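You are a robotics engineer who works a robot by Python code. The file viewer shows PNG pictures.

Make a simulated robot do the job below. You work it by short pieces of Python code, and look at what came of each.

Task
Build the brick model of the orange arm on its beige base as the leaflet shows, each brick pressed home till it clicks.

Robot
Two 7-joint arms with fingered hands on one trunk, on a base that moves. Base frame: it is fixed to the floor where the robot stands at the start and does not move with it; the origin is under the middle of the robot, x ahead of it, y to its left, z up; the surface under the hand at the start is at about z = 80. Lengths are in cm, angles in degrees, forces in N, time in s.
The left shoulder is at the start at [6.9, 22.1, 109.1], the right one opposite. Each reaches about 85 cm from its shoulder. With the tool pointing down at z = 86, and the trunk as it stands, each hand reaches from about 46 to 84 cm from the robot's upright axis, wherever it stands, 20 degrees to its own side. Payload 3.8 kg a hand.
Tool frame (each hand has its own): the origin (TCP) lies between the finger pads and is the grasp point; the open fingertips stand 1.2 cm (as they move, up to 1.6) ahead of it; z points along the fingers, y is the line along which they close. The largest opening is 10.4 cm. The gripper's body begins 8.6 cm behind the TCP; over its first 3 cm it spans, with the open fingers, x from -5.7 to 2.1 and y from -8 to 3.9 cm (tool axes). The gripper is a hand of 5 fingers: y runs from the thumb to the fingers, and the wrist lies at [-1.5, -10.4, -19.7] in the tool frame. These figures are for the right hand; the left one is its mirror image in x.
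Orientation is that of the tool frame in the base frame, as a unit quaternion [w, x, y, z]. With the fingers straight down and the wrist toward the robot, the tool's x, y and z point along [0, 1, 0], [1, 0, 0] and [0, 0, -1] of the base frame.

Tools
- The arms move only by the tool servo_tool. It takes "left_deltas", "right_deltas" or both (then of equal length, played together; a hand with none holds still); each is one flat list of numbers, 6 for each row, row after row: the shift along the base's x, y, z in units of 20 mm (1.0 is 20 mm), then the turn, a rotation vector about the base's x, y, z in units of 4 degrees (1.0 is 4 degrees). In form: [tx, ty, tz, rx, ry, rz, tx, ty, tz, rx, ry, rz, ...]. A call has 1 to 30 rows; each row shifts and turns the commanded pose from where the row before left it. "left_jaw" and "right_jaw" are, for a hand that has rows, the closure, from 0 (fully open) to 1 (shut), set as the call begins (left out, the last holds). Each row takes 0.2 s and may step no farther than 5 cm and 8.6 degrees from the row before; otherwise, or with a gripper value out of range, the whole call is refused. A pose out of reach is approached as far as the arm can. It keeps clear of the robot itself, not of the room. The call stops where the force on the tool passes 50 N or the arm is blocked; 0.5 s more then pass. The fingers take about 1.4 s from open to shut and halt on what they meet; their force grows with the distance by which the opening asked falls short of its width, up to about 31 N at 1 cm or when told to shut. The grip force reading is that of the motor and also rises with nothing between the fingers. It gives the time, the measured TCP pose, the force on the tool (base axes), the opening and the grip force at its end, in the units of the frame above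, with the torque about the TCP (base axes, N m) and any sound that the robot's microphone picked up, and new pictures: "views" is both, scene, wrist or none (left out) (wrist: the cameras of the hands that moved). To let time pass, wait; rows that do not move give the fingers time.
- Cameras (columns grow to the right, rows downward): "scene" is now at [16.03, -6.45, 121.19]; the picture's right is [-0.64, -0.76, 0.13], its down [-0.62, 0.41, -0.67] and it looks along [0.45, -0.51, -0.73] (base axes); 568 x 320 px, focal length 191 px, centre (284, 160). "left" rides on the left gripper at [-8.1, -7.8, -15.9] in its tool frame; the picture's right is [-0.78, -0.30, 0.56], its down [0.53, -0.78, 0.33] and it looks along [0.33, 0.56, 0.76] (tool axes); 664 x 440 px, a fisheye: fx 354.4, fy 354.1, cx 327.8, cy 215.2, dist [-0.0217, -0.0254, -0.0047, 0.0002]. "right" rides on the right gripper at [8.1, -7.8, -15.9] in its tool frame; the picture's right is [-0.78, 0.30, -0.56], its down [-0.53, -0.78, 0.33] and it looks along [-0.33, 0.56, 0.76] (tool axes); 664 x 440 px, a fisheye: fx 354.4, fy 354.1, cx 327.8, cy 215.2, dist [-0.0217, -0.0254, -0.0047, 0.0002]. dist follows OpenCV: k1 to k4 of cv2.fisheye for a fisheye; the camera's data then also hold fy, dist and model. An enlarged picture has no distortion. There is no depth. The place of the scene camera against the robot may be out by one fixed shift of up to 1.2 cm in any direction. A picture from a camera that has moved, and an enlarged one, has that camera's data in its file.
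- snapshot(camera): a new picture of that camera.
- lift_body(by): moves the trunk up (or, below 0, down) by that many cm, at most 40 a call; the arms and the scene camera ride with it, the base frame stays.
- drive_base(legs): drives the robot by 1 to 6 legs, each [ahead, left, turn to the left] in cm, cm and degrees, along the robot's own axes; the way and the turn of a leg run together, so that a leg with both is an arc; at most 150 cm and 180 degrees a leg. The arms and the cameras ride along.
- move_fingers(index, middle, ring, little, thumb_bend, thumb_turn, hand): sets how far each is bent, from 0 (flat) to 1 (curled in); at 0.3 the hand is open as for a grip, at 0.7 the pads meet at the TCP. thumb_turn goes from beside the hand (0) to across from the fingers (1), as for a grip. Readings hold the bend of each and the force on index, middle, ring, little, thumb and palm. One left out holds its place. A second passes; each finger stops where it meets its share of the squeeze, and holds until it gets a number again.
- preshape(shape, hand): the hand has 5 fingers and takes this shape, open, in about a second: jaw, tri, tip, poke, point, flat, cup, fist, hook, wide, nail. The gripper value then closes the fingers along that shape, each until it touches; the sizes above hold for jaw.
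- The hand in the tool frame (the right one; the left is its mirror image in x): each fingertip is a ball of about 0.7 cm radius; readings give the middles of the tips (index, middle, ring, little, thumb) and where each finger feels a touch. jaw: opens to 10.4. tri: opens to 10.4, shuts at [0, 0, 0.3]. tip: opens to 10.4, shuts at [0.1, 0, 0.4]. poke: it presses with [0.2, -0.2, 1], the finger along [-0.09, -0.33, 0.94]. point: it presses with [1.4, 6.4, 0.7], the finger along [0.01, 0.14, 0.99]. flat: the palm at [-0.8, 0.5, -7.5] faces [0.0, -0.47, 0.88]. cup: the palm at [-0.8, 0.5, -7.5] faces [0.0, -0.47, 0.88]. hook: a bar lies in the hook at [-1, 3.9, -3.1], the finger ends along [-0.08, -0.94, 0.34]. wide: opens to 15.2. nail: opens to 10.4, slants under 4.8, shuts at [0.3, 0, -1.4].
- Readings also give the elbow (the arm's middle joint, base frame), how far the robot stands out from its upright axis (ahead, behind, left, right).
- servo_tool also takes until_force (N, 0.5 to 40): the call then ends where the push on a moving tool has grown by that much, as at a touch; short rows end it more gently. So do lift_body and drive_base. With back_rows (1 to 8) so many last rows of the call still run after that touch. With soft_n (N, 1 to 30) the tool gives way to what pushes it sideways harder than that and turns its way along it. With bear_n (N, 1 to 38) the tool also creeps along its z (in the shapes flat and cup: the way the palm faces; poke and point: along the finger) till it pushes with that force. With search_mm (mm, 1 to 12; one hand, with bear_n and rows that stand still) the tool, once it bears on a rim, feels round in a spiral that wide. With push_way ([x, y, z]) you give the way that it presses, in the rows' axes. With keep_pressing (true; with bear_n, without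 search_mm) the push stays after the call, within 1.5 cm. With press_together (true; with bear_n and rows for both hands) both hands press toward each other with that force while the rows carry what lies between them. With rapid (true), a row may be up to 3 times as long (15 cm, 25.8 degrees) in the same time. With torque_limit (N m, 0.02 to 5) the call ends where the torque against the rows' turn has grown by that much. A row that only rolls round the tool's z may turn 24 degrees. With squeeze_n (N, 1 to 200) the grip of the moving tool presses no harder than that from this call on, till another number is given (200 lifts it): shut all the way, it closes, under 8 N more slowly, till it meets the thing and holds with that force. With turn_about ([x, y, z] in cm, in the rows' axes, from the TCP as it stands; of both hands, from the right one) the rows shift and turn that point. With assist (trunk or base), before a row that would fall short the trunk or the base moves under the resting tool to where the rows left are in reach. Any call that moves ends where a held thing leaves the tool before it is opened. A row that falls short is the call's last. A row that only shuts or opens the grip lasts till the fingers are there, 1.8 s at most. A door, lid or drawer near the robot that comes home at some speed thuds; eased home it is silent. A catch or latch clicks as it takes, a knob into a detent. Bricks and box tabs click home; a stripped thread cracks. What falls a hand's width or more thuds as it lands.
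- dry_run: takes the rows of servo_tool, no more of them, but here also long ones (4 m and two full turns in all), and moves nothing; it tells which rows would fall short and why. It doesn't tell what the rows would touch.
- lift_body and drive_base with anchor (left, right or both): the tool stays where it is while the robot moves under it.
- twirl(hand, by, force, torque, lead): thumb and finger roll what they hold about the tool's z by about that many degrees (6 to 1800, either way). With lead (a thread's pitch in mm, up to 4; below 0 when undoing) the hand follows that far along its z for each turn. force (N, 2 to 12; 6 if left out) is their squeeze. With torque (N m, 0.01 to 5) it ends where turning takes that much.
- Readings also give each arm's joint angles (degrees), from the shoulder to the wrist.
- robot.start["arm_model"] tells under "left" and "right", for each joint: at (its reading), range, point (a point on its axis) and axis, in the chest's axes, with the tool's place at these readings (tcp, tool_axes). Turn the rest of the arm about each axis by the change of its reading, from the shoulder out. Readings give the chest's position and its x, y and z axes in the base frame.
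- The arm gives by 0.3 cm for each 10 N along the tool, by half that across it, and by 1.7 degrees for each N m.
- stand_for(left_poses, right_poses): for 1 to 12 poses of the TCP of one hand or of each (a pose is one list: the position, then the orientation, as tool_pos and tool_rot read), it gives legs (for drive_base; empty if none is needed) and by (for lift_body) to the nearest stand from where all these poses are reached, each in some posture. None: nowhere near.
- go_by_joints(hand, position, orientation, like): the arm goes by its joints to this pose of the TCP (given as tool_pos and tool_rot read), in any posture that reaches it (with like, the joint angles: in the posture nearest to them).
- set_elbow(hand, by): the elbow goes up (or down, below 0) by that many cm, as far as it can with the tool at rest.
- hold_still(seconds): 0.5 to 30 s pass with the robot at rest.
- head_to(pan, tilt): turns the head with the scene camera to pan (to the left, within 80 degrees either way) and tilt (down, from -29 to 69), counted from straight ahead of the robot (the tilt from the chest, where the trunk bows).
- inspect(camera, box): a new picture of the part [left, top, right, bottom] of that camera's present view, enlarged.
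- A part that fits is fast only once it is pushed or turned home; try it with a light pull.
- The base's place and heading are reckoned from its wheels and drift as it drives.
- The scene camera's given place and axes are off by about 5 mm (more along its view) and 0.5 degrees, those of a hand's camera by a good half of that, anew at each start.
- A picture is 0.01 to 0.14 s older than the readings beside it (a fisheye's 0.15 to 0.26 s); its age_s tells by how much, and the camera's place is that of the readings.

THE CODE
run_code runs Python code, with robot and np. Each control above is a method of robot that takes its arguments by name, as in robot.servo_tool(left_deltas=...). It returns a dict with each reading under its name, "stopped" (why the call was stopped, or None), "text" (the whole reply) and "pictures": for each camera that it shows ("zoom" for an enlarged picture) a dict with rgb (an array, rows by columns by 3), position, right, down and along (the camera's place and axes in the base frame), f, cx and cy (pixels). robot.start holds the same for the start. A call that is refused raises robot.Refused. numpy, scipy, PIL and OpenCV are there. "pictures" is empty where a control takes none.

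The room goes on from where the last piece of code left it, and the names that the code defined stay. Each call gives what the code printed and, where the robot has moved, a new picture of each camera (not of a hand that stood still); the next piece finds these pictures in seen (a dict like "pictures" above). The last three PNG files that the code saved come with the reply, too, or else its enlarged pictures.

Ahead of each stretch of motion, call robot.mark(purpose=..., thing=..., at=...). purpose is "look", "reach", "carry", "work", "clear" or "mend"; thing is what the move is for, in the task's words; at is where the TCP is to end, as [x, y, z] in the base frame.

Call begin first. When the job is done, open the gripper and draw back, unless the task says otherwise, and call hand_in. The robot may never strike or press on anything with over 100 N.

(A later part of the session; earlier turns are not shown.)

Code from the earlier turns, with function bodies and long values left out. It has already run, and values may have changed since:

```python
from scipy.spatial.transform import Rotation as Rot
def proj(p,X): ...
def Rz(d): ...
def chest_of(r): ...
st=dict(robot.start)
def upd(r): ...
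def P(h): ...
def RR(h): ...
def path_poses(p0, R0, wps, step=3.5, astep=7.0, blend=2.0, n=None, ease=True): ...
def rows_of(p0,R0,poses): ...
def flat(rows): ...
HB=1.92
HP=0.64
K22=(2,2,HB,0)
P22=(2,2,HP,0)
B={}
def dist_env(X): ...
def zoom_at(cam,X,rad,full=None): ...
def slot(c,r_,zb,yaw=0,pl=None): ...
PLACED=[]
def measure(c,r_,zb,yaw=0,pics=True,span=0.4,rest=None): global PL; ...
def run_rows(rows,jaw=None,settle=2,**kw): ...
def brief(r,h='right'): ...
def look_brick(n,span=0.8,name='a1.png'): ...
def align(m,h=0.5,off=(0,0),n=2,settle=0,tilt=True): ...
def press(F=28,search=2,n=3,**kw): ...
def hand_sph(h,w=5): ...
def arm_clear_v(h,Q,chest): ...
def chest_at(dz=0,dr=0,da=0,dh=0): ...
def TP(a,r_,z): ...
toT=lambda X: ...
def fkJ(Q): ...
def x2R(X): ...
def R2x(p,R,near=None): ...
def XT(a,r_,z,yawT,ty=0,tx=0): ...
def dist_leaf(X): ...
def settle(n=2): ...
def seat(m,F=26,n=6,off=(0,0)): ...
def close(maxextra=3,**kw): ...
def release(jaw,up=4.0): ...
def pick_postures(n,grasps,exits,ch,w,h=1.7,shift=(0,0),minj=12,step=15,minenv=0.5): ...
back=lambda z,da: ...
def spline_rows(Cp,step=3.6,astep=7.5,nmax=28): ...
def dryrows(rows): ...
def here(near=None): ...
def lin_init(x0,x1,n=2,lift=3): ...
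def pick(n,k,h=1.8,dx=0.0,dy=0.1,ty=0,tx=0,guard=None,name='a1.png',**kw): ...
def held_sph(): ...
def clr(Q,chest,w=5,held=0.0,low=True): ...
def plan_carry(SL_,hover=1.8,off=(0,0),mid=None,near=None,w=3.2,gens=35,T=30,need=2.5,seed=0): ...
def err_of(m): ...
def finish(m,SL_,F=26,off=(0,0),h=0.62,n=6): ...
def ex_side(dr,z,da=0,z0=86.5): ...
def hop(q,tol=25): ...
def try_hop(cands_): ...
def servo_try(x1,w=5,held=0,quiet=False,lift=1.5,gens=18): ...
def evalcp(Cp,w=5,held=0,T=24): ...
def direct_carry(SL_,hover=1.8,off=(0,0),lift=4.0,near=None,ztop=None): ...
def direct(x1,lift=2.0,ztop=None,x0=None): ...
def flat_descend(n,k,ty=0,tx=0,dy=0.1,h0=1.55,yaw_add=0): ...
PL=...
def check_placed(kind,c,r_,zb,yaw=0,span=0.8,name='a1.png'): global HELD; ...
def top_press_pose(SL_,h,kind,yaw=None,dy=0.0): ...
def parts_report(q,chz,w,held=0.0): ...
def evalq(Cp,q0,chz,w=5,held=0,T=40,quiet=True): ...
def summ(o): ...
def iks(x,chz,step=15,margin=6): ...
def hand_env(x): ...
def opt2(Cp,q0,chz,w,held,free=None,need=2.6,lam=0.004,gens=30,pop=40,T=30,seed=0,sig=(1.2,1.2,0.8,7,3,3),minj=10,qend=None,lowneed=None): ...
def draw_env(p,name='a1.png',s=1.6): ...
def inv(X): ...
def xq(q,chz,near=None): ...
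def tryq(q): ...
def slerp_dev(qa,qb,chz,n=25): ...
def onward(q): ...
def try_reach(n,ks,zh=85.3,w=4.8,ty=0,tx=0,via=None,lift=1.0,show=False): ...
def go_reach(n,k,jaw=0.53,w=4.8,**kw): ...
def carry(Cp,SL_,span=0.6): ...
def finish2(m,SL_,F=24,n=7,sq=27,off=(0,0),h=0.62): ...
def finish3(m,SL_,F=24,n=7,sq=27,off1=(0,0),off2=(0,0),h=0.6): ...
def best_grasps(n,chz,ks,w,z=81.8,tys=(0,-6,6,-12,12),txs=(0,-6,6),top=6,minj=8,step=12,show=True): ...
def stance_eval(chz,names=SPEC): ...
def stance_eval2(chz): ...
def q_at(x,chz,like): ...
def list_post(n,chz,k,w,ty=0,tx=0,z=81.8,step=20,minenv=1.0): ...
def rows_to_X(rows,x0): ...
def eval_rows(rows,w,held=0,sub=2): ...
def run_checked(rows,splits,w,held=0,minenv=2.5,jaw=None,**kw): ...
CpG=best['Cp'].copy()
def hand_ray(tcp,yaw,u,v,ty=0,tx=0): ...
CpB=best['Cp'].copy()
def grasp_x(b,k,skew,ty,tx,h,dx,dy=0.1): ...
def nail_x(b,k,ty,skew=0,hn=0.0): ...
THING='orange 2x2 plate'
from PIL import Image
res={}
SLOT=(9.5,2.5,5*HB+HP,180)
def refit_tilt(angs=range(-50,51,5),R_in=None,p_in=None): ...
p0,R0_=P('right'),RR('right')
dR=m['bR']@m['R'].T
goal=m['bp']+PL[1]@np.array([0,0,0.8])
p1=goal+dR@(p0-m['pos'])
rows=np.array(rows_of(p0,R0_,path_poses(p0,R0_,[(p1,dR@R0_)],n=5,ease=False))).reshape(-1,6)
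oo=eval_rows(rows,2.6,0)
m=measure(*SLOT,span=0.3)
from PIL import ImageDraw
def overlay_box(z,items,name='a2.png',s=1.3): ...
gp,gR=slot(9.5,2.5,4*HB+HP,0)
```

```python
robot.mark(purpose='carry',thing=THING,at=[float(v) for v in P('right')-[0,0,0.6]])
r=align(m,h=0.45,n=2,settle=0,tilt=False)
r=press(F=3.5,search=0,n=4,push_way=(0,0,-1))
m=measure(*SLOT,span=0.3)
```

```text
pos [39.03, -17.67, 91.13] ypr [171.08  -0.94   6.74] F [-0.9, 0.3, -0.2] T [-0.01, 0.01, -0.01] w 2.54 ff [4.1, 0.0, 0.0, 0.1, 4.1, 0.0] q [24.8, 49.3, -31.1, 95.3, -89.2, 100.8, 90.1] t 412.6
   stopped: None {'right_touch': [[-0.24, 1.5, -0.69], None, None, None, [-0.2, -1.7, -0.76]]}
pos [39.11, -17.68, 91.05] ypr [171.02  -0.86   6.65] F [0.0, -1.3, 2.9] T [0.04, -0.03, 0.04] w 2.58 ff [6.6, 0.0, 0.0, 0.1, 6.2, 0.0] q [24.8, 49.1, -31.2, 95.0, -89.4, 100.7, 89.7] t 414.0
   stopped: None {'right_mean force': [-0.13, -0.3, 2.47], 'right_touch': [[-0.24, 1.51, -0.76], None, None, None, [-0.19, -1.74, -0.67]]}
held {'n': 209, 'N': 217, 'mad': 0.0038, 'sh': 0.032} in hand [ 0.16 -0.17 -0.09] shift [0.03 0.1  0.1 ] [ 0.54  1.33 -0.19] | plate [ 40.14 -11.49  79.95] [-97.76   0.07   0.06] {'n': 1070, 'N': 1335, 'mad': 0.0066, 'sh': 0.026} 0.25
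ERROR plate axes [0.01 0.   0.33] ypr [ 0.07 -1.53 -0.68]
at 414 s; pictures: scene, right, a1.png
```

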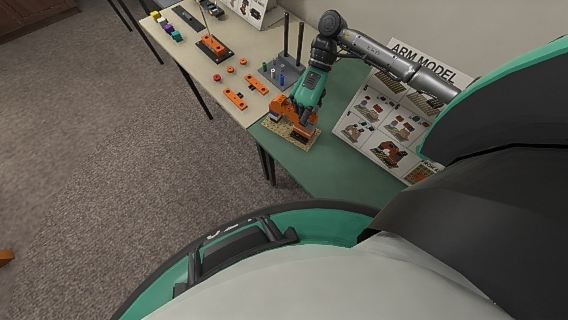

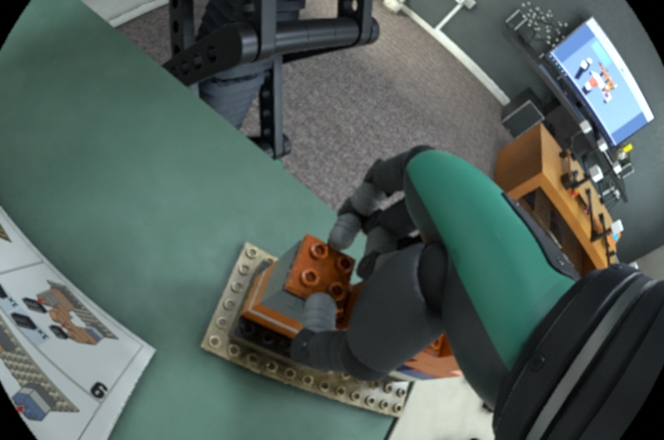

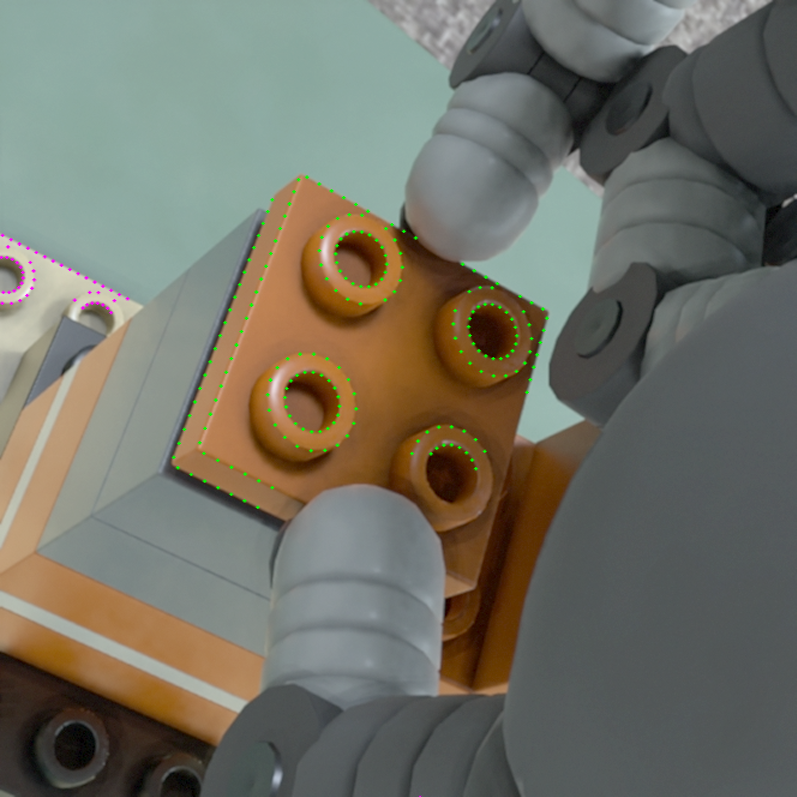

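```python
pT,RT=top_press_pose(SLOT,2.1,P22); print(pT,R2x(pT,RT,170))
p0,R0_=P('right'),RR('right')
pa=p0+[0,0,0.1]
rows=np.zeros((3,6)); rows[0,2]=0.05
rows=np.vstack([rows,np.array(rows_of(pa,R0_,path_poses(pa,R0_,[(pT,RT)],n=3,ease=False))).reshape(-1,6)])
robot.mark(purpose='clear',thing=THING,at=[float(v) for v in pT])
r=run_rows(rows,jaw=0.57,settle=0)
print(st['right_fingertips'])
check_placed(P22,*SLOT)
```

```text
[ 39.26 -17.93  93.99] [ 39.26 -17.93  93.99 172.24   0.     0.  ]
pos [39.3, -17.88, 93.64] ypr [172.62   0.17   0.15] F [-0.7, -0.2, 0.9] T [0.02, -0.06, -0.02] w 4.41 ff [0.0, 0.0, 0.0, 0.1, 0.0, 0.1] q [21.2, 54.2, -26.5, 102.7, -86.3, 97.6, 87.8] t 415.7
   stopped: None {}
[[0.03, 3.04, -1.29], [-0.87, -0.46, -4.68], [-2.47, -0.58, -5.73], [-3.63, -0.8, -6.1], [0.12, -3.05, -1.42]]
held {'n': 243, 'N': 264, 'mad': 0.005, 'sh': 0.026} in hand [-0.06  0.05  2.43] shift [-0.02 -0.   -0.39] [0.23 1.26 1.23] | plate [ 40.15 -11.43  80.06] [-97.66   0.25   0.07] {'n': 1066, 'N': 1354, 'mad': 0.0079, 'sh': 0.024} 0.24
ERROR plate axes [-0.   -0.01  0.3 ] ypr [ 0.14 -1.44 -1.24]
at 416 s; pictures: scene, right, a1.png
```

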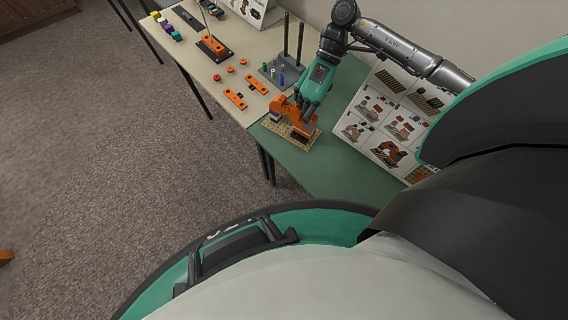

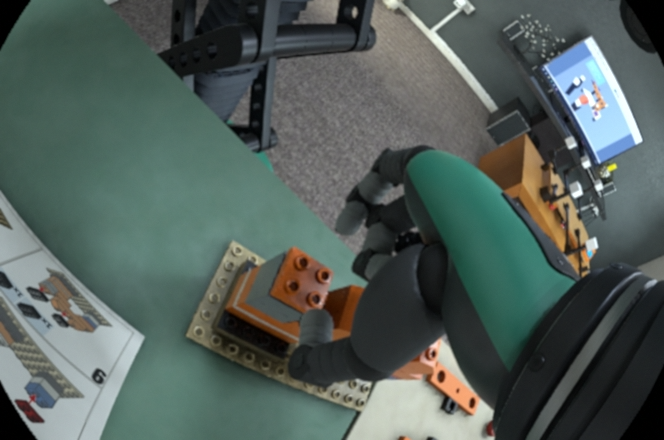

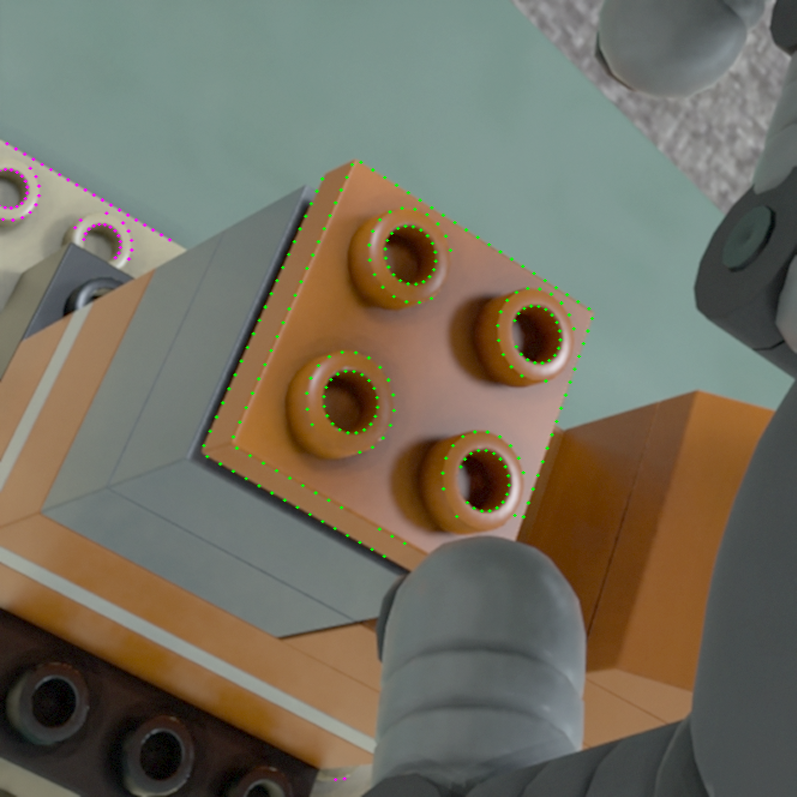

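```python
robot.mark(purpose='work',thing=THING,at=[float(v) for v in pT-[0,0,1.3]])
st.pop('heard',None)
r=upd(robot.preshape(shape='tri',hand='right')); brief(r,'right')
rows=np.zeros((2,6)); rows[1,2]=-0.2
r=run_rows(rows[:1],jaw=1.0,settle=0,squeeze_n=22)
print(st['right_fingertips'])
```

```text
pos [39.29, -17.86, 93.65] ypr [172.62   0.09   0.08] F [0.1, -0.5, 0.1] T [0.02, -0.01, -0.02] w 9.89 ff [0.0, 0.0, 0.0, 0.0, 0.0, 0.0] q [21.3, 54.2, -26.6, 102.6, -86.3, 97.7, 87.8] t 416.6
   stopped: None {}
pos [39.29, -17.86, 93.64] ypr [172.62   0.09   0.08] F [0.1, -0.4, 0.3] T [0.01, -0.01, 0.0] w 2.12 ff [0.0, 0.1, 0.0, 0.1, 0.0, 0.0] q [21.3, 54.2, -26.6, 102.6, -86.3, 97.7, 87.8] t 422.2
   stopped: None {'right_mean force': [0.04, -0.05, -0.01]}
[[0.83, 4.85, 0.57], [-0.86, 0.37, 0.35], [-2.54, -0.71, -5.63], [-3.63, -0.8, -6.1], [0.02, -0.47, 0.42]]
at 422 s; pictures: scene, right
```

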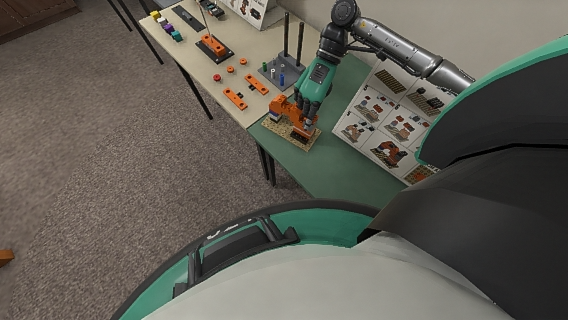

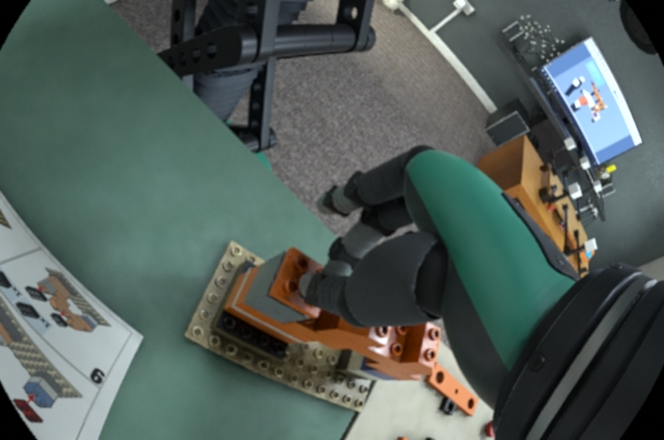

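```python
print(r['text'][r['text'].find('right_tool_pos'):])
z=zoom_at('right',P('right')+np.array([0,0,-0.5]),8); Image.fromarray(z['rgb']).save('a1.png')
```

```text
right_tool_pos: [39.29, -17.86, 93.64]
right_tool_rot: [0.0, -0.66, 0.751, -0.001]
right_ft_force: [0.1, -0.4, 0.3]
right_mean force: [0.04, -0.05, -0.01]
right_torque: [0.01, -0.01, 0.0]
right_gripper_width: 2.12
right_grip_force: 0.1
right_shape: tri
right_bend: [0.35, 0.71, 0.95, 0.96, 0.74, 1.0]
right_finger forces: [0.0, 0.1, 0.0, 0.1, 0.0, 0.0]
right_fingertips: [[0.83, 4.85, 0.57], [-0.86, 0.37, 0.35], [-2.54, -0.71, -5.63], [-3.63, -0.8, -6.1], [0.02, -0.47, 0.42]]
right_joint angles: [21.3, 54.2, -26.6, 102.6, -86.3, 97.7, 87.8]
right_elbow: [39.22, -49.2, 112.22]
right joints allow a turn about the tool's z of: [80.0, -270.0]
trunk travel left (down, up): [-35.7, 9.9]
robot x, y, heading: [-2.06, -28.63, 50.4]
stands out: [58.9, 33.4, 35.9, 52.9]
chest position: [-3.22, -30.21, 128.79]
chest axes: [[0.6354, 0.7717, -0.0275], [-0.772, 0.6356, 0.0001], [0.0176, 0.0212, 0.9996]]
head pan, tilt: [-24.9, 65.9]
stops so far: 1
at 425 s; pictures: a1.png
```

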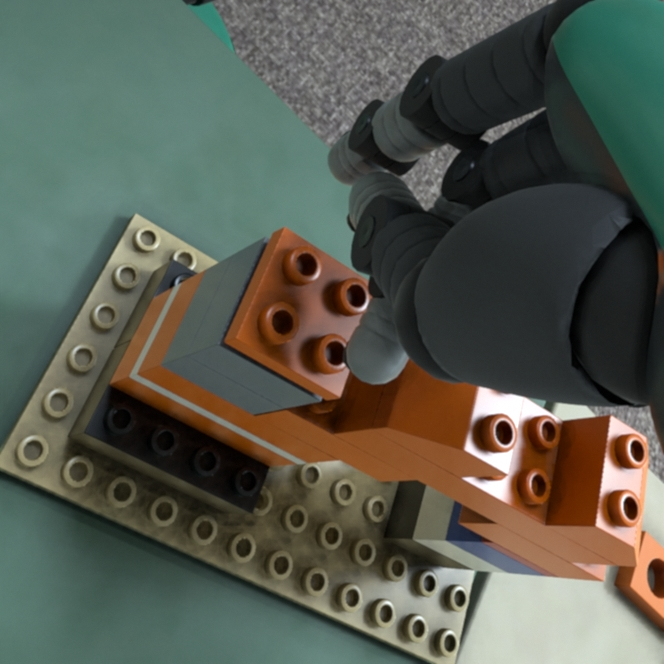

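```python
s_=robot.snapshot(camera='right'); print([k for k in s_ if k not in('pictures',)]); print(s_['text'][:600])
Image.fromarray(s_['pictures']['right']['rgb']).resize((1328,880)).save('a2.png')
```

```text
['stopped', 'text', 'taken']
taken
at 427 s; pictures: a2.png
```

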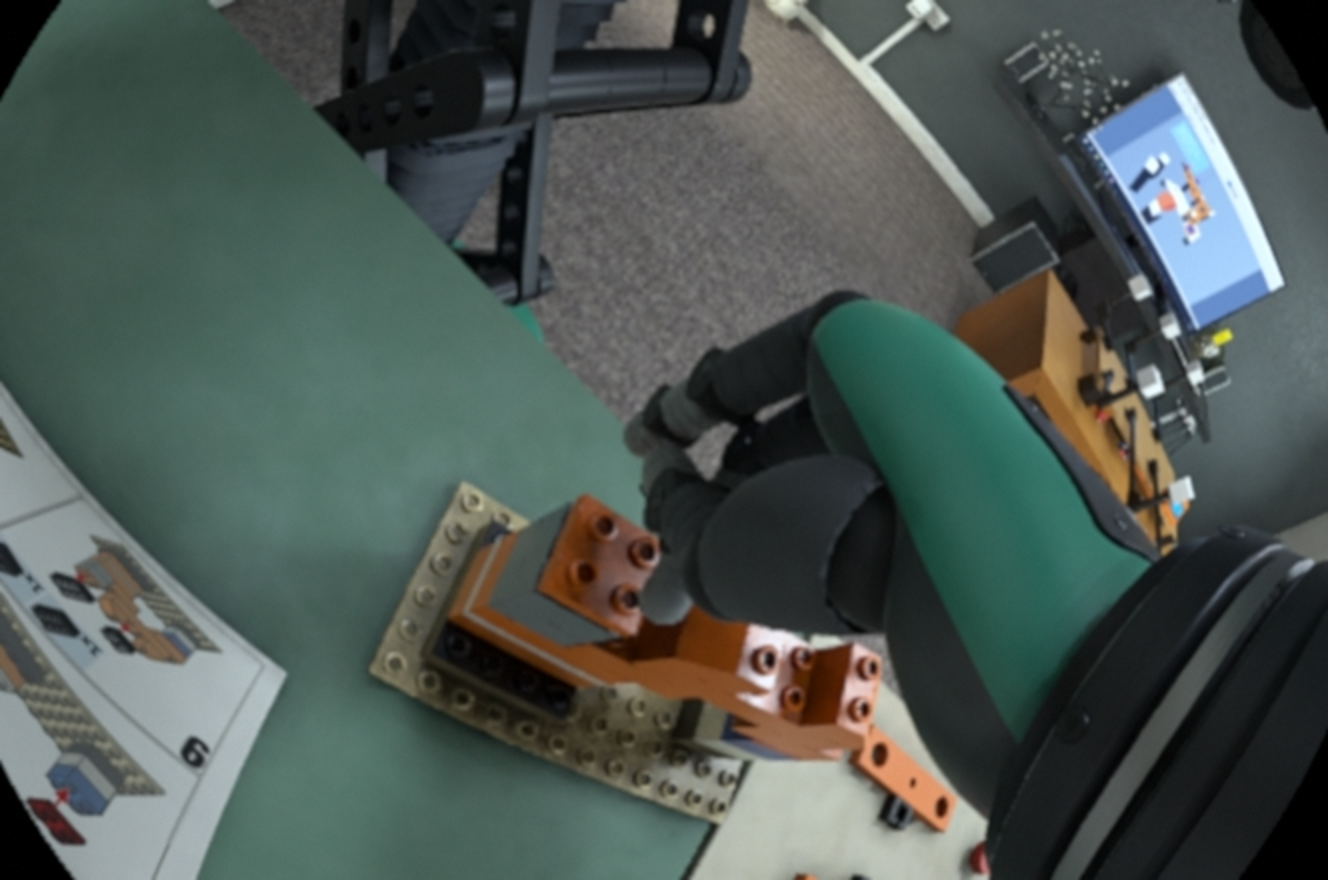

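```python
robot.mark(purpose='mend',thing=THING,at=[float(v) for v in P('right')+[0,0,0.5]])
rows=np.zeros((5,6)); rows[0,2]=0.25
r=run_rows(rows,jaw=0.6,settle=0)
print(st['right_fingertips'],st['right_bend'])
```

```text
pos [39.19, -17.9, 94.12] ypr [172.62   0.09   0.08] F [0.4, 1.0, 1.0] T [0.0, -0.01, 0.01] w 4.01 ff [0.0, 0.1, 0.1, 0.0, 0.0, 0.0] q [21.5, 54.5, -26.3, 103.2, -85.8, 97.9, 88.4] t 428.7
   stopped: None {'right_mean force': [0.09, -0.19, -0.27]}
[[0.91, 2.83, 0.4], [-0.93, 2.74, 0.35], [-2.54, -0.71, -5.63], [-3.63, -0.8, -6.1], [-0.02, -2.9, 0.3]] [0.54, 0.54, 0.95, 0.96, 0.54, 1.0]
at 429 s; pictures: scene, right
```

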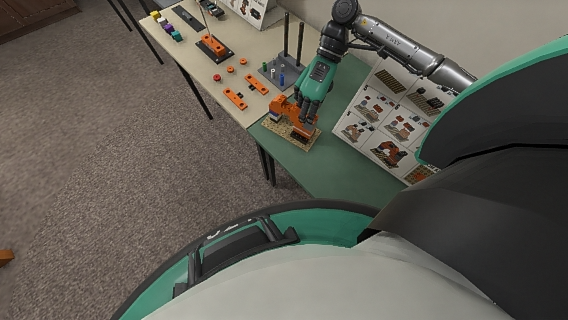

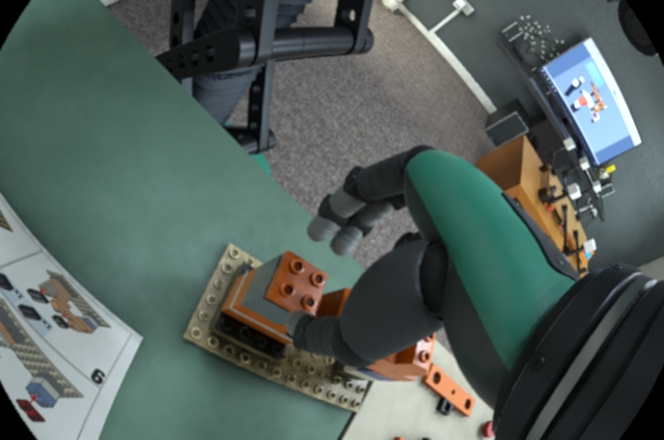

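```python
robot.mark(purpose='work',thing=THING,at=[float(v) for v in pT-[0,0,1.0]])
r=run_rows(np.zeros((1,6)),jaw=1.0,settle=0)
print(st['right_fingertips'],st['right_bend'])
tips=np.array(st['right_fingertips']); bp,bR=slot(*SLOT)
print(np.round((P('right')+tips[[0,1,4]]@RR('right').T-bp)@PL[1],2))
```

```text
pos [39.18, -17.9, 94.12] ypr [172.62   0.09   0.08] F [0.0, -1.5, 0.7] T [0.0, 0.01, 0.01] w 0.01 ff [0.0, 0.1, 0.0, 0.0, 0.0, 0.0] q [21.4, 54.5, -26.3, 103.2, -85.8, 97.9, 88.4] t 430.7
   stopped: None {'right_mean force': [0.08, 0.27, -0.02]}
[[0.95, 0.1, 0.43], [-0.9, 0.26, 0.39], [-2.48, -0.7, -5.79], [-3.61, -0.83, -6.42], [-0.03, -0.37, 0.2]] [0.7, 0.71, 0.97, 0.98, 0.7, 1.0]
[[ 1.03 -0.17  2.78]
 [-0.82 -0.34  2.81]
 [ 0.05  0.29  3.01]]
at 431 s; pictures: scene, right
```

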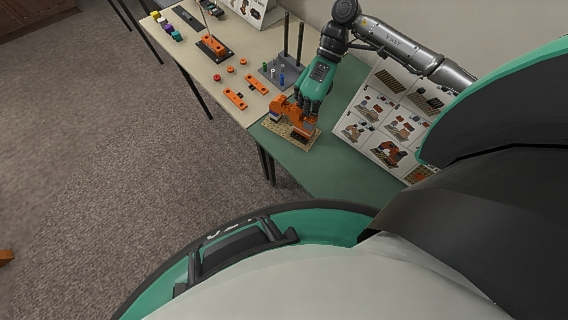

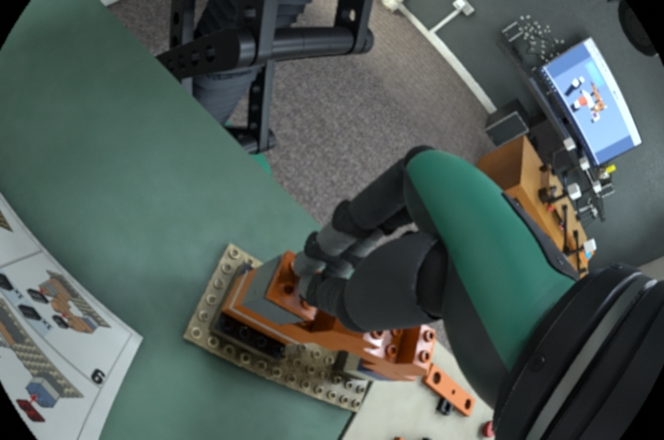

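```python
st.pop('heard',None)
d=PL[1]@np.array([-0.08,0.15,-0.65]); rows=np.zeros((1,6)); rows[0,:3]=d/2
r=run_rows(rows,settle=0)
r=press(F=20,search=0,n=6,push_way=(0,0,-1))
print(r.get('heard'))
tips=np.array(st['right_fingertips']); print(np.round((P('right')+tips[[0,1,4]]@RR('right').T-bp)@PL[1],2))
```

```text
pos [39.35, -17.85, 93.57] ypr [172.62   0.09   0.08] F [0.7, -0.4, 0.0] T [0.04, 0.02, 0.01] w 0.01 ff [0.0, 0.0, 0.0, 0.1, 0.0, 0.1] q [21.5, 54.1, -26.7, 102.3, -86.4, 97.6, 87.6] t 431.4
   stopped: None {}
pos [39.24, -18.03, 92.79] ypr [172.62   0.17   0.15] F [0.2, -2.0, 14.2] T [-0.12, 0.03, 0.01] w 0.01 ff [0.1, 0.1, 0.1, 0.0, 0.1, 0.1] q [21.1, 53.7, -27.4, 101.2, -87.1, 96.9, 86.5] t 433.2
   stopped: None {'right_mean force': [1.5, -0.68, 12.08], 'heard': 'click'}
click
[[ 1.19  0.01  1.53]
 [-0.66  0.35  1.94]
 [ 0.38 -0.31  1.86]]
at 433 s; pictures: scene, right
```

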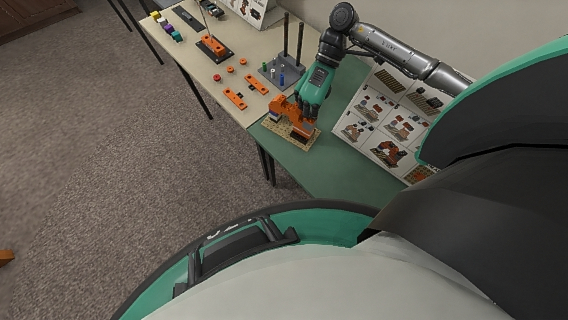

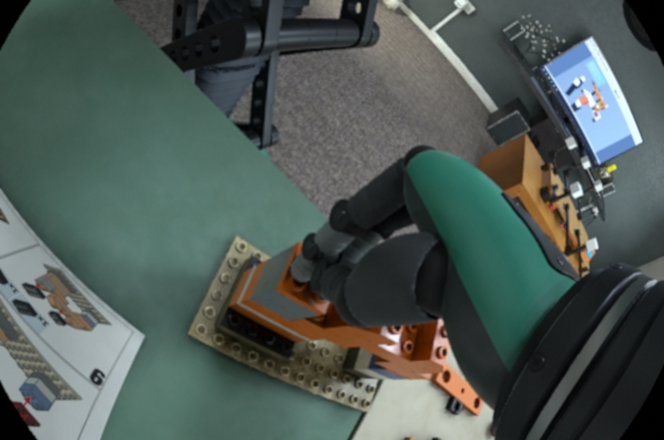

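```python
PLACED.append((P22,9.5,2.5,5*HB+HP,0))
print(toT(B['blk22b']['pos']),B['blk22b']['yaw']+20, toT(B['blkB']['pos']),B['blkB']['yaw']+20)
```

```text
[53.31 74.6  79.88] -6.988661685967891 [51.21 49.11 79.83] -46.36535945872146
at 433 s; pictures: none, as the robot has not moved
```

```python
ch=chest_of(st)
o1=best_grasps('blk22b',ch,(0,1,2,3),4.9,tys=(0,-6,-12,-15,-18,6,12,18),txs=(0,-6,6),top=12)
print()
o2=best_grasps('blkB',ch,(0,2),8.0,tys=(0,-6,-12,-18,6,12,18),txs=(0,-6,6),top=12)
print()
o3=best_grasps('blkB',ch,(1,3),4.9,tys=(0,-6,-12,-18,6,12,18),txs=(0,-6,6),top=12)
```

```text
blkB k 0 yawT -46 ty -6 tx 6 env 1.5 [-55. 108. -20.  77.  91. -36. 122.]
   blkB k 0 yawT -46 ty -6 tx 6 env 1.5 [-55. 108. -20.  77. -89.  36. -58.]
   blkB k 0 yawT -46 ty -18 tx 0 env 1.2 [  83.   83. -138.   68.   75.  -64.  111.]
   blkB k 0 yawT -46 ty -18 tx 0 env 1.2 [  83.   83. -138.   68. -105.   64.  -69.]
   blkB k 2 yawT 134 ty -18 tx 6 env 1.1 [-33.  75. -12.  38. -19.  67.  25.]
   blkB k 0 yawT -46 ty -18 tx 6 env 0.8 [  82.   33.  137.   65. -151.  -34.   53.]
   blkB k 0 yawT -46 ty -18 tx 6 env 0.8 [  82.   33.  137.   65.   29.   34. -127.]
   blkB k 2 yawT 134 ty -18 tx 6 env 0.6 [ -34.   71.    1.   38.  149.  -69. -151.]
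   blkB k 2 yawT 134 ty -18 tx 6 env 0.6 [-34.  71.   1.  38. -31.  69.  29.]

   blkB k 1 yawT 44 ty 0 tx 6 env 0.8 [ 142.   78.  129.   73. -104.  -27. -125.]
   blkB k 1 yawT 44 ty 0 tx 6 env 0.8 [142.  78. 129.  73.  76.  27.  55.]
at 433 s; pictures: none, as the robot has not moved
```

```python
b=B['blk22b']
for k,ty,tx in [(1,-18,0),(1,-15,0),(0,0,-6),(0,0,-10),(0,0,-14),(3,18,0),(3,10,0),(3,0,0),(2,0,6),(2,0,12)]:
    x=grasp_x(b,k,0,ty,tx,1.8,0); hs=hand_sph('right',4.6); X=x[:3]+hs[:,:3]@x2R(x).T
    hc=(dist_env(X)-hs[:,3]).min()
    s=''
    for dz in (0,-5,-10,-15):
        c=chest_at(dz,0,0,0); Q=iks(x,c,step=12,margin=6)
        if len(Q): e=clr(Q,c,4.6); s+=' dz%d: n%d env%.1f'%(dz,len(Q),e[0].max())
        else: s+=' dz%d: -'%dz
    print(k,ty,tx,'hand %.2f'%hc,s)
```

```text
1 -18 0 hand 1.03  dz0: - dz-5: - dz-10: - dz-15: -
1 -15 0 hand 0.78  dz0: - dz-5: - dz-10: - dz-15: -
0 0 -6 hand 0.25  dz0: n23 env0.3 dz-5: n29 env0.3 dz-10: n44 env0.3 dz-15: n44 env0.3
0 0 -10 hand 0.56  dz0: n24 env0.6 dz-5: n27 env0.6 dz-10: n43 env0.6 dz-15: n44 env0.6
0 0 -14 hand 0.88  dz0: n24 env0.9 dz-5: n26 env0.9 dz-10: n44 env0.9 dz-15: n42 env0.9
3 18 0 hand -0.91  dz0: n34 env-0.9 dz-5: n60 env-0.9 dz-10: n60 env-0.9 dz-15: n56 env-0.9
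3 10 0 hand -3.42  dz0: n42 env-3.4 dz-5: n65 env-3.4 dz-10: n62 env-3.4 dz-15: n61 env-3.4
3 0 0 hand -6.40  dz0: n49 env-6.4 dz-5: n45 env-6.4 dz-10: n63 env-6.4 dz-15: n63 env-6.4
2 0 6 hand -6.21  dz0: - dz-5: - dz-10: - dz-15: -
2 0 12 hand -4.03  dz0: - dz-5: - dz-10: - dz-15: -
at 433 s; pictures: none, as the robot has not moved
```

```python
def showCp(Cp):
    for x in Cp: print('   ',np.round(toT(x[:3]),1),'yawT %.0f'%(x[3]+20),np.round(x[4:],0))
print('CpG'); showCp(CpG); print('CpB'); showCp(CpB)
x=grasp_x(B['blk22b'],0,0,0,-10,1.8,0); Q=iks(x,ch,step=10,margin=6); e=clr(Q,ch,4.4)
for q,a,c in zip(Q,e[0],e[2]): print(np.round(q),'env %.1f arm %.1f self %.1f'%(a,arm_clear_v('right',q[None],ch)[0],c))
```

```text
CpG
    [12.3  8.9 93.7] yawT 191 [ 1. -1.]
    [ 9.9 23.9 90.7] yawT 176 [  2. -16.]
    [13.2 50.8 88.9] yawT 155 [  9. -11.]
    [20.3 69.7 90.4] yawT 88 [ 9. -3.]
    [32.1 74.1 91.5] yawT 13 [ 4. -1.]
    [38.9 74.4 86.5] yawT 4 [0. 0.]
    [39.4 74.4 85. ] yawT 4 [0. 0.]
CpB
    [14.  16.8 93.4] yawT 190 [ 1. -1.]
    [ 9.8 31.1 89.3] yawT 196 [  6. -17.]
    [ 9.7 53.8 86.3] yawT 180 [ 11. -13.]
    [19.1 71.3 87.8] yawT 117 [ 7. -1.]
    [37.5 76.5 90.9] yawT 91 [ 2. -1.]
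    [39.3 68.1 86.5] yawT 84 [0. 0.]
    [40.  67.8 85. ] yawT 84 [0. 0.]
[-57.  31.  55.  63.  61. -17.  13.] env 0.6 arm 6.9 self 18.9
[-51.  28.  60.  63.  59. -21.   6.] env 0.6 arm 6.9 self 17.7
[-46.  26.  66.  63.  57. -25.  -1.] env 0.6 arm 6.9 self 16.5
[-40.  24.  72.  63.  54. -29.  -7.] env 0.6 arm 7.0 self 15.4
[-34.  22.  78.  63.  50. -33. -13.] env 0.6 arm 7.1 self 14.5
[-29.  21.  84.  63.  46. -37. -19.] env 0.6 arm 7.1 self 13.8
[-23.  21.  91.  63.  42. -40. -24.] env 0.6 arm 6.6 self 13.5
[-17.  22.  97.  63.  37. -43. -30.] env 0.6 arm 5.8 self 13.6
[-11.  23. 103.  63.  33. -46. -36.] env 0.6 arm 4.9 self 13.9
[ -5.  24. 109.  63.  28. -49. -42.] env 0.6 arm 4.1 self 14.5
[  0.  26. 115.  63.  23. -51. -47.] env 0.6 arm 3.2 self 15.4
[  6.  29. 121.  63.  18. -52. -53.] env 0.6 arm 2.4 self 16.5
[ 11.  32. 127.  63.  13. -54. -59.] env 0.6 arm 1.7 self 17.8
[ 16.  35. 132.  63.   7. -55. -65.] env 0.6 arm 1.2 self 19.3
[ 21.  39. 138.  63.   2. -55. -71.] env 0.6 arm 0.8 self 20.8
[ -39.   88.  -73.   63.  -47.  -36. -130.] env 0.6 arm 5.0 self 29.2
[ -29.   21.   84.   63. -134.   37.  161.] env 0.6 arm 7.1 self 13.8
[ -23.   21.   91.   63. -138.   40.  156.] env 0.6 arm 6.6 self 13.5
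[ -17.   22.   97.   63. -143.   43.  150.] env 0.6 arm 5.8 self 13.6
[ -11.   23.  103.   63. -147.   46.  144.] env 0.6 arm 4.9 self 13.9
[  -5.   24.  109.   63. -152.   49.  138.] env 0.6 arm 4.1 self 14.5
[   0.   26.  115.   63. -157.   51.  133.] env 0.6 arm 3.2 self 15.4
[-39.  88. -73.  63. 133.  36.  50.] env 0.6 arm 5.0 self 29.2
[ 141.   92.  107.   63.  -47.  -36. -130.] env 0.6 arm 5.0 self 29.2
[141.  92. 107.  63. 133.  36.  50.] env 0.6 arm 5.0 self 29.2
at 433 s; pictures: none, as the robot has not moved
```

```python
x0=here(190-20); q0=np.array(st['right_joint angles'],float)
xg=grasp_x(B['blk22b'],0,0,0,-10,1.8,0,dy=0.0); xh=xg.copy(); xh[2]+=3.4; xh[:2]+=(TP(-1.2,0,0)-TP(0,0,0))[:2]
xs=x0.copy(); xs[2]+=2.4
Cp=np.vstack([xs,CpG[1]+[0,0,4,0,0,0],CpG[2:5],XT(44,74.8,87.5,-5,0,-8),xh])
o=evalq(Cp,q0,ch,4.4,0,T=50); print(summ(o)); print(np.round(o['env'][::2],1)); print(np.round(o['low'][::2],1)); print(np.round(o['Q'][::5]))
free=np.zeros((len(Cp),6)); free[1:-1]=1
o=opt2(Cp,q0,ch,4.4,0,free=free,need=3.0,gens=40,T=40,minj=12,sig=(2,2,1.2,8,4,4),lowneed=2.0)
print(summ(o),o['cost']); showCp(o['Cp']); print(np.round(o['env'],1)); print(np.round(o['low'],1)); print(np.round(o['Q'][::4]))
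```

```text
env 0.4 self 5.5 mj 7 |q6| 44 err 1.91 step 25 [ 23.  55. -27. 103. -85.  98.  88.] -> [ -28.   17.   89.   73. -138.   44.  164.]
[7.4 7.7 6.3 5.6 5.2 5.  5.1 5.5 6.4 7.5 6.6 5.8 5.1 5.5 5.  5.3 5.5 6.3 7.5 8.5 9.5 7.1 3.7 0.9 1.2]
[2.3 2.5 5.1 8.1 8.1 7.2 6.6 6.1 5.9 5.9 6.  6.2 6.5 6.8 7.  7.1 7.1 7.  6.8 6.3 5.7 4.8 3.9 2.9 1.7]
[[  23.   55.  -27.  103.  -85.   98.   88.]
 [ -40.   77.   14.  118.  -62.   71.   86.]
 [ -58.   30.   41.  125.  -82.   95.   84.]
 [ -59.    6.   59.  118.  -87.  106.   75.]
 [ -59.   -1.   72.  106.  -84.  104.   76.]
 [ -59.   -4.   81.   97.  -81.   96.   86.]
 [ -57.   -6.   87.   95.  -82.   83.  104.]
 [ -53.   -7.   89.   98.  -91.   67.  127.]
 [ -49.   -4.   87.   98. -108.   53.  150.]
 [ -36.    5.   89.   89. -129.   50.  163.]]
env 1.9 self 8.5 mj 7 |q6| 42 err 0.42 step 14 [ 23.  55. -27. 103. -85.  98.  88.] -> [ -30.   17.   88.   73. -137.   43.  165.] 3.6354799751117817
    [14.3 16.9 95.2] yawT 193 [0. 0.]
    [11.1 20.  96.4] yawT 157 [  0. -23.]
    [11.6 39.6 87.3] yawT 176 [ 18. -10.]
    [19.8 66.8 90.2] yawT 98 [12. -4.]
    [34.2 73.9 94.3] yawT 27 [2. 1.]
    [47.5 77.9 87. ] yawT 7 [ 4. -6.]
    [52.1 74.6 85.2] yawT -7 [  0. -10.]
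[ 7.4  7.7  5.8  4.8  4.3  3.9  3.6  3.4  3.2  3.   3.   3.   3.1  3.3  3.7  4.2  5.2  5.8  5.2  4.6  4.   3.4  3.8  3.6  3.5  4.   4.4  5.2  6.2
  7.5  8.6  9.8 11.2  9.8  8.1  6.4  4.9  3.5  2.6  1.9]
[2.3 1.9 2.2 3.4 4.8 5.  5.9 7.6 7.  6.3 5.8 5.4 5.2 5.1 5.1 5.3 5.5 5.8 6.1 6.5 6.8 7.2 7.6 7.9 8.2 8.4 8.6 8.6 8.5 8.2 7.8 7.3 6.6 5.8 5.  4.2 3.4
 2.5 1.8 1.1]
[[  23.   55.  -27.  103.  -85.   98.   88.]
 [ -19.   70.    0.  112.  -62.   74.   92.]
 [ -53.   56.   28.  119.  -69.   79.   91.]
 [ -59.   26.   43.  120.  -85.   97.   86.]
 [ -59.    6.   62.  112.  -87.  104.   81.]
 [ -59.    0.   77.  100.  -82.   99.   86.]
 [ -58.   -1.   86.   94.  -81.   88.  100.]
 [ -55.    0.   89.   92.  -87.   74.  119.]
 [ -52.    7.   88.   84.  -97.   61.  135.]
 [ -45.   15.   84.   75. -109.   47.  150.]]
at 433 s; pictures: none, as the robot has not moved
```

```python
xs=x0.copy(); xs[2]+=2.6
best=None
for seed,Cp in enumerate([np.vstack([xs,XT(13,24,96.5,186,-8,-3),XT(13,45,92,160,-10,-4),XT(17,68,90,105,-6,-4),XT(30,77,91,40,0,-3),XT(44,76,88,0,0,-7),xh]),
                np.vstack([xs,XT(12,26,95.5,186,0,-10),XT(12,48,89,165,6,-11),XT(19,69,90,100,8,-4),XT(32,76,92,30,3,-1),XT(45,76,88,2,2,-6),xh])]):
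    o=opt2(Cp,q0,ch,4.4,0,free=free,need=3.0,gens=40,T=44,minj=10,sig=(2,2,1.2,6,3,3),lowneed=2.0,lam=0.02,seed=seed)
    print(summ(o),o['cost']); showCp(o['Cp']); print(np.round(o['env'],1)); print(np.round(o['low'],1)); print(np.round(o['Q'][::6]))
    rows=np.array(spline_rows(o['Cp'])).reshape(-1,6); print(len(rows)); res[seed]=o
```

```text
env 1.9 self 4.9 mj 6 |q6| 43 err 1.26 step 24 [ 23.  55. -27. 103. -84.  99.  89.] -> [ -28.   17.   89.   73. -138.   44.  164.] 6.104072924231803
    [14.3 16.9 95.4] yawT 193 [0. 0.]
    [13.3 25.1 96.1] yawT 177 [-9. -9.]
    [13.5 45.  90.8] yawT 161 [-10.  -8.]
    [16.9 69.7 89.2] yawT 107 [-6. -2.]
    [28.4 78.1 90.1] yawT 39 [-1.  2.]
    [43.6 80.6 87. ] yawT -1 [ 1. -8.]
    [52.1 74.6 85.2] yawT -7 [  0. -10.]
[ 7.4  7.9  7.6  7.4  7.1  7.1  7.1  7.2  7.4  7.7  8.   8.5  8.9  9.6  9.7  9.6  9.5  9.4  9.3  9.2  8.7  8.4  8.   7.8  7.8  7.7  7.7  7.7  8.
  8.4  8.8  9.2  9.9 10.8 11.7 12.5 13.4 12.2 10.   7.8  5.6  3.6  2.4  1.9]
[ 2.4  2.5  3.8  5.4  7.3  8.9 10.3  9.8  9.3  8.8  8.3  7.8  7.5  7.1  6.8  6.6  6.4  6.3  6.2  6.1  6.   6.   6.   6.   6.   6.   6.   6.   6.
  5.9  5.9  5.8  5.6  5.4  5.2  4.8  4.5  4.1  3.7  3.2  2.7  2.2  1.7  1.1]
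[[  23.   55.  -27.  103.  -84.   99.   89.]
 [ -54.   50.   36.  128.  -77.   81.   80.]
 [ -59.    4.   56.  130.  -90.  101.   63.]
 [ -60.  -11.   73.  115.  -88.  101.   57.]
 [ -59.  -11.   84.  100.  -84.   93.   70.]
 [ -55.   -7.   90.   91.  -86.   78.   96.]
 [ -50.    2.   90.   83.  -97.   58.  128.]
 [ -35.   15.   87.   75. -130.   43.  162.]]
34
env 1.9 self 8.7 mj 7 |q6| 42 err 0.62 step 25 [ 23.  55. -27. 103. -84.  99.  89.] -> [ -29.   17.   88.   73. -137.   43.  165.] 3.631797745331122
    [14.3 16.9 95.4] yawT 193 [0. 0.]
    [12.2 25.  95.8] yawT 180 [ -1. -13.]
    [12.3 45.2 88.4] yawT 168 [  7. -16.]
    [20.4 67.7 89.6] yawT 102 [ 8. -6.]
    [32.9 76.5 91.9] yawT 28 [ 3. -1.]
    [46.2 79.  88. ] yawT 3 [ 3. -7.]
    [52.1 74.6 85.2] yawT -7 [  0. -10.]
[ 7.4  7.7  7.2  6.3  5.8  5.2  4.7  4.3  4.   3.7  3.5  3.4  3.5  3.6  3.9  4.3  5.1  5.8  6.3  5.7  5.1  4.6  4.1  4.1  4.6  4.5  4.6  5.2  5.8
  6.5  7.2  8.2  9.3 10.3 11.2 12.2 11.8 10.1  8.3  6.6  4.8  3.3  2.4  1.9]
[2.4 2.2 3.4 5.5 6.2 7.4 9.1 8.4 7.8 7.2 6.6 6.1 5.8 5.5 5.3 5.3 5.2 5.3 5.4 5.5 5.6 5.8 6.  6.2 6.4 6.6 6.7 6.9 7.  7.  7.  7.  6.8 6.6 6.4 6.  5.6
 5.2 4.6 4.  3.4 2.7 1.9 1.1]
[[  23.   55.  -27.  103.  -84.   99.   89.]
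 [ -51.   66.   27.  120.  -66.   79.   81.]
 [ -59.   21.   47.  120.  -84.  102.   74.]
 [ -59.    3.   68.  106.  -84.  105.   71.]
 [ -59.   -0.   81.   92.  -79.   95.   84.]
 [ -56.   -0.   88.   87.  -83.   77.  108.]
 [ -52.    6.   88.   82.  -96.   56.  135.]
 [ -37.   16.   85.   74. -127.   42.  163.]]
33
at 433 s; pictures: none, as the robot has not moved
```

```python
CpK=(res[0]['Cp']+res[1]['Cp'])/2
CpK[-2]=XT(45,77.5,88,1,1,-7)
o=evalq(CpK,q0,ch,4.4,0,T=50); print(summ(o)); print(np.round(o['env'][::2],1))
rowsK=np.array(spline_rows(CpK,step=4.0,astep=8.2)).reshape(-1,6); print(len(rowsK))
up=np.zeros((2,6)); up[:,2]=[0.45,0.85]
allr=np.vstack([up,rowsK])
# merge rows for the dry run
def merge(rows,k=2):
    out=[]
    for i in range(0,len(rows),k):
        g=rows[i:i+k]; R=Rot.identity()
        for r_ in g: R=Rot.from_rotvec(np.radians(r_[3:]*4))*R
        out.append(np.r_[g[:,:3].sum(0),np.degrees(R.as_rotvec())/4])
    return np.array(out)
d=robot.dry_run(right_deltas=flat(np.vstack([merge(allr[:8]),allr[8:]]))); print(d['text'][:700])
```

```text
env 1.9 self 7.1 mj 7 |q6| 44 err 1.87 step 21 [ 23.  55. -27. 103. -84.  99.  89.] -> [ -28.   17.   89.   73. -138.   44.  164.]
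[ 7.4  7.6  6.6  6.1  5.7  5.6  5.8  6.2  7.   8.3  8.2  7.3  6.5  5.9  6.1  6.1  6.8  7.6  8.6 10.1 11.3 10.4  6.7  3.3  1.9]
31
every row is in reach
right fingertips at the last pose, as now bent (base frame): [[55.2, -84.4, 84.1], [53.9, -85.9, 84.5], [52.1, -86.7, 90.6], [51.5, -87.6, 91.1], [55.1, -85.4, 84.5]]
at 433 s; pictures: scene
```

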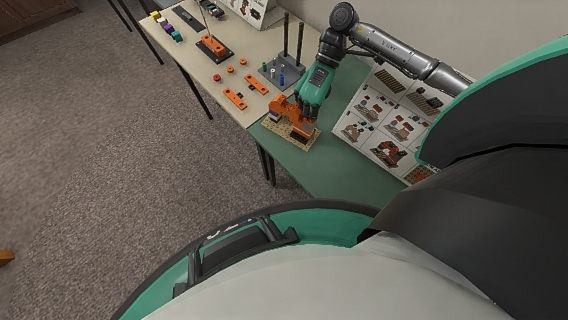

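```python
robot.mark(purpose='clear',thing=THING,at=[float(v) for v in xs[:3]])
r=run_rows(up,settle=0)
THING='black 2x2 brick'
robot.mark(purpose='reach',thing=THING,at=[float(v) for v in xg[:3]])
ok=run_checked(rowsK,[12,23],4.4,held=0,minenv=1.2,jaw=0.565)
if ok: z=look_brick('blk22b'); print(toT(B['blk22b']['pos']))
```

```text
pos [39.25, -17.95, 94.76] ypr [172.62   0.17   0.15] F [0.3, -0.3, -0.6] T [0.01, -0.05, 0.01] w 0.01 ff [0.1, 0.0, 0.0, 0.1, 0.0, 0.0] q [22.4, 54.7, -26.5, 103.1, -85.2, 98.4, 88.8] t 434.4
   stopped: None {}
   rest: env 1.9 self 7.0 mj 7 |q6| 43 err 0.99 step 19 [ 22.  55. -26. 103. -85.  98.  88.] -> [ -29.   17.   88.   72. -137.   43.  163.]
pos [27.03, -57.16, 88.97] ypr [109.49  -7.38   0.25] F [-0.3, 0.1, 0.0] T [0.02, -0.02, 0.0] w 4.5 ff [0.1, 0.0, 0.0, 0.0, 0.0, 0.0] q [-67.1, 0.7, 62.1, 114.5, -82.0, 96.3, 62.7] t 438.6
   stopped: None {}
   rest: env 1.9 self 8.5 mj 0 |q6| 37 err 0.69 step 8 [-66.   1.  63. 114. -83.  97.  62.] -> [ -32.   18.   85.   72. -135.   41.  166.]
pos [34.55, -78.77, 89.22] ypr [22.16 -2.03  1.09] F [0.4, 0.0, -0.1] T [-0.01, -0.02, -0.02] w 4.5 ff [0.0, 0.0, 0.1, 0.1, 0.0, 0.0] q [-62.7, -1.5, 80.7, 88.4, -77.9, 64.8, 108.0] t 441.3
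   stopped: None {}
   rest: env 1.7 self 9.1 mj 3 |q6| 36 err 0.26 step 9 [-63.  -2.  81.  88. -78.  65. 107.] -> [ -32.   18.   85.   72. -135.   40.  167.]
pos [54.61, -84.97, 84.55] ypr [-27.09  -9.84   0.03] F [0.1, -0.4, 0.5] T [0.0, -0.02, -0.04] w 4.5 ff [0.1, 0.0, 0.0, 0.0, 0.1, 0.0] q [-29.3, 17.5, 87.4, 72.8, -137.4, 43.1, 165.0] t 443.4
   stopped: None {'right_mean force': [0.6, -0.14, -0.27]}
blk22b [ 55.51 -85.76  79.98] moved [-0.25 -0.04  0.1 ] yaw -27.06 was -26.99 {'n': 293, 'N': 299, 'mad': 0.005, 'sh': 0.033, 's': 0.57}
[53.09 74.73 79.98]
at 443 s; pictures: scene, right, a1.png
```

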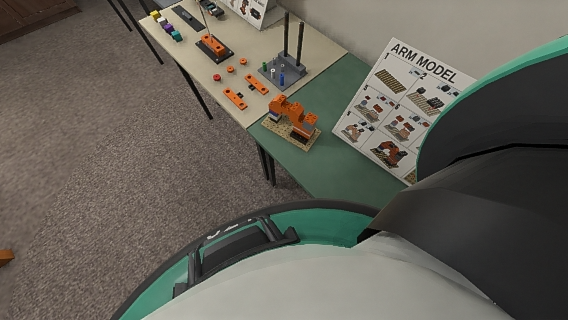

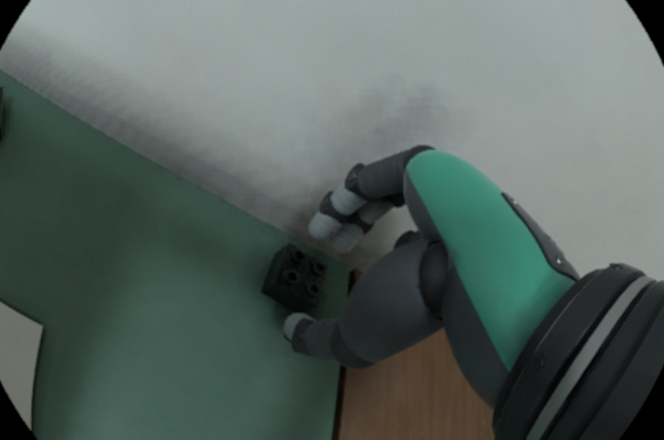

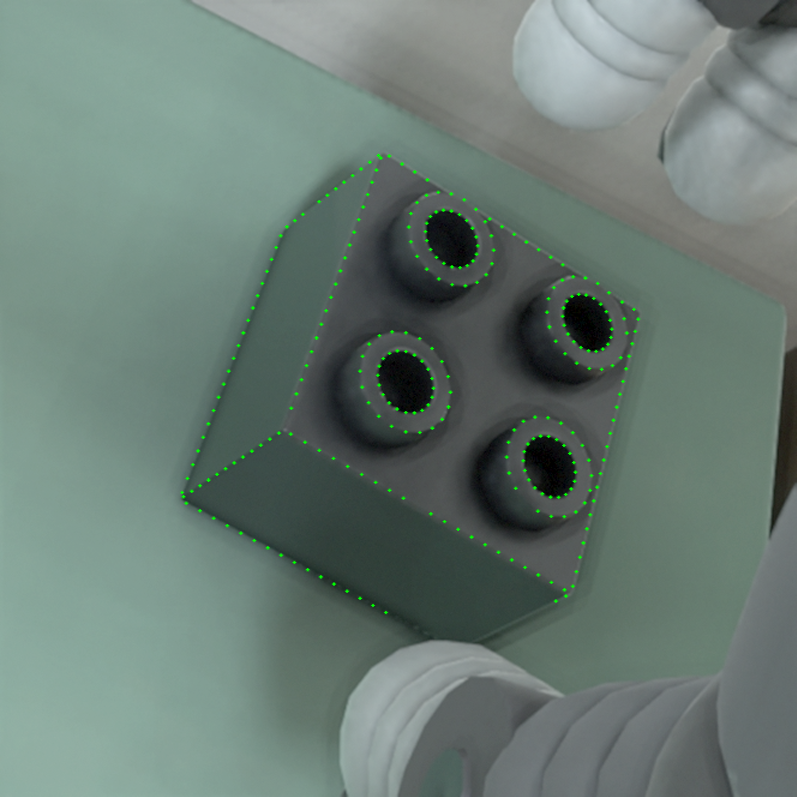

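```python
b=B['blk22b']; tips=np.array(st['right_fingertips'])[[0,1,4]]; print(tips)
for tx,h,dy in [(-7,1.7,-0.1),(-8,1.7,-0.1),(-10,1.65,-0.1)]:
    x=grasp_x(b,0,0,0,tx,h,0,dy=dy); W=x[:3]+tips@x2R(x).T; L=(W-np.r_[b['pos'][:2],80])@Rz(b['yaw'])
    hs=hand_sph('right',4.5); X=x[:3]+hs[:,:3]@x2R(x).T
    print(tx,np.round(L,2).tolist(),'wall %.2f'%(dist_env(X)-hs[:,3]).min())
print(np.round((P('right')+tips@RR('right').T-np.r_[b['pos'][:2],80])@Rz(b['yaw']),2))
```

```text
[[ 0.81  2.93  0.35]
 [-0.87  2.96  0.36]
 [-0.04 -3.1   0.25]]
-7 [[2.85, 0.81, 1.71], [2.88, -0.87, 1.7], [-3.15, -0.04, 1.07]] wall 0.77
-8 [[2.85, 0.81, 1.76], [2.88, -0.87, 1.76], [-3.14, -0.04, 1.02]] wall 0.85
-10 [[2.85, 0.81, 1.81], [2.88, -0.87, 1.81], [-3.11, -0.04, 0.87]] wall 1.00
[[ 1.79  1.1   4.71]
 [ 1.82 -0.58  4.7 ]
 [-4.17  0.25  3.77]]
at 443 s; pictures: none, as the robot has not moved
```

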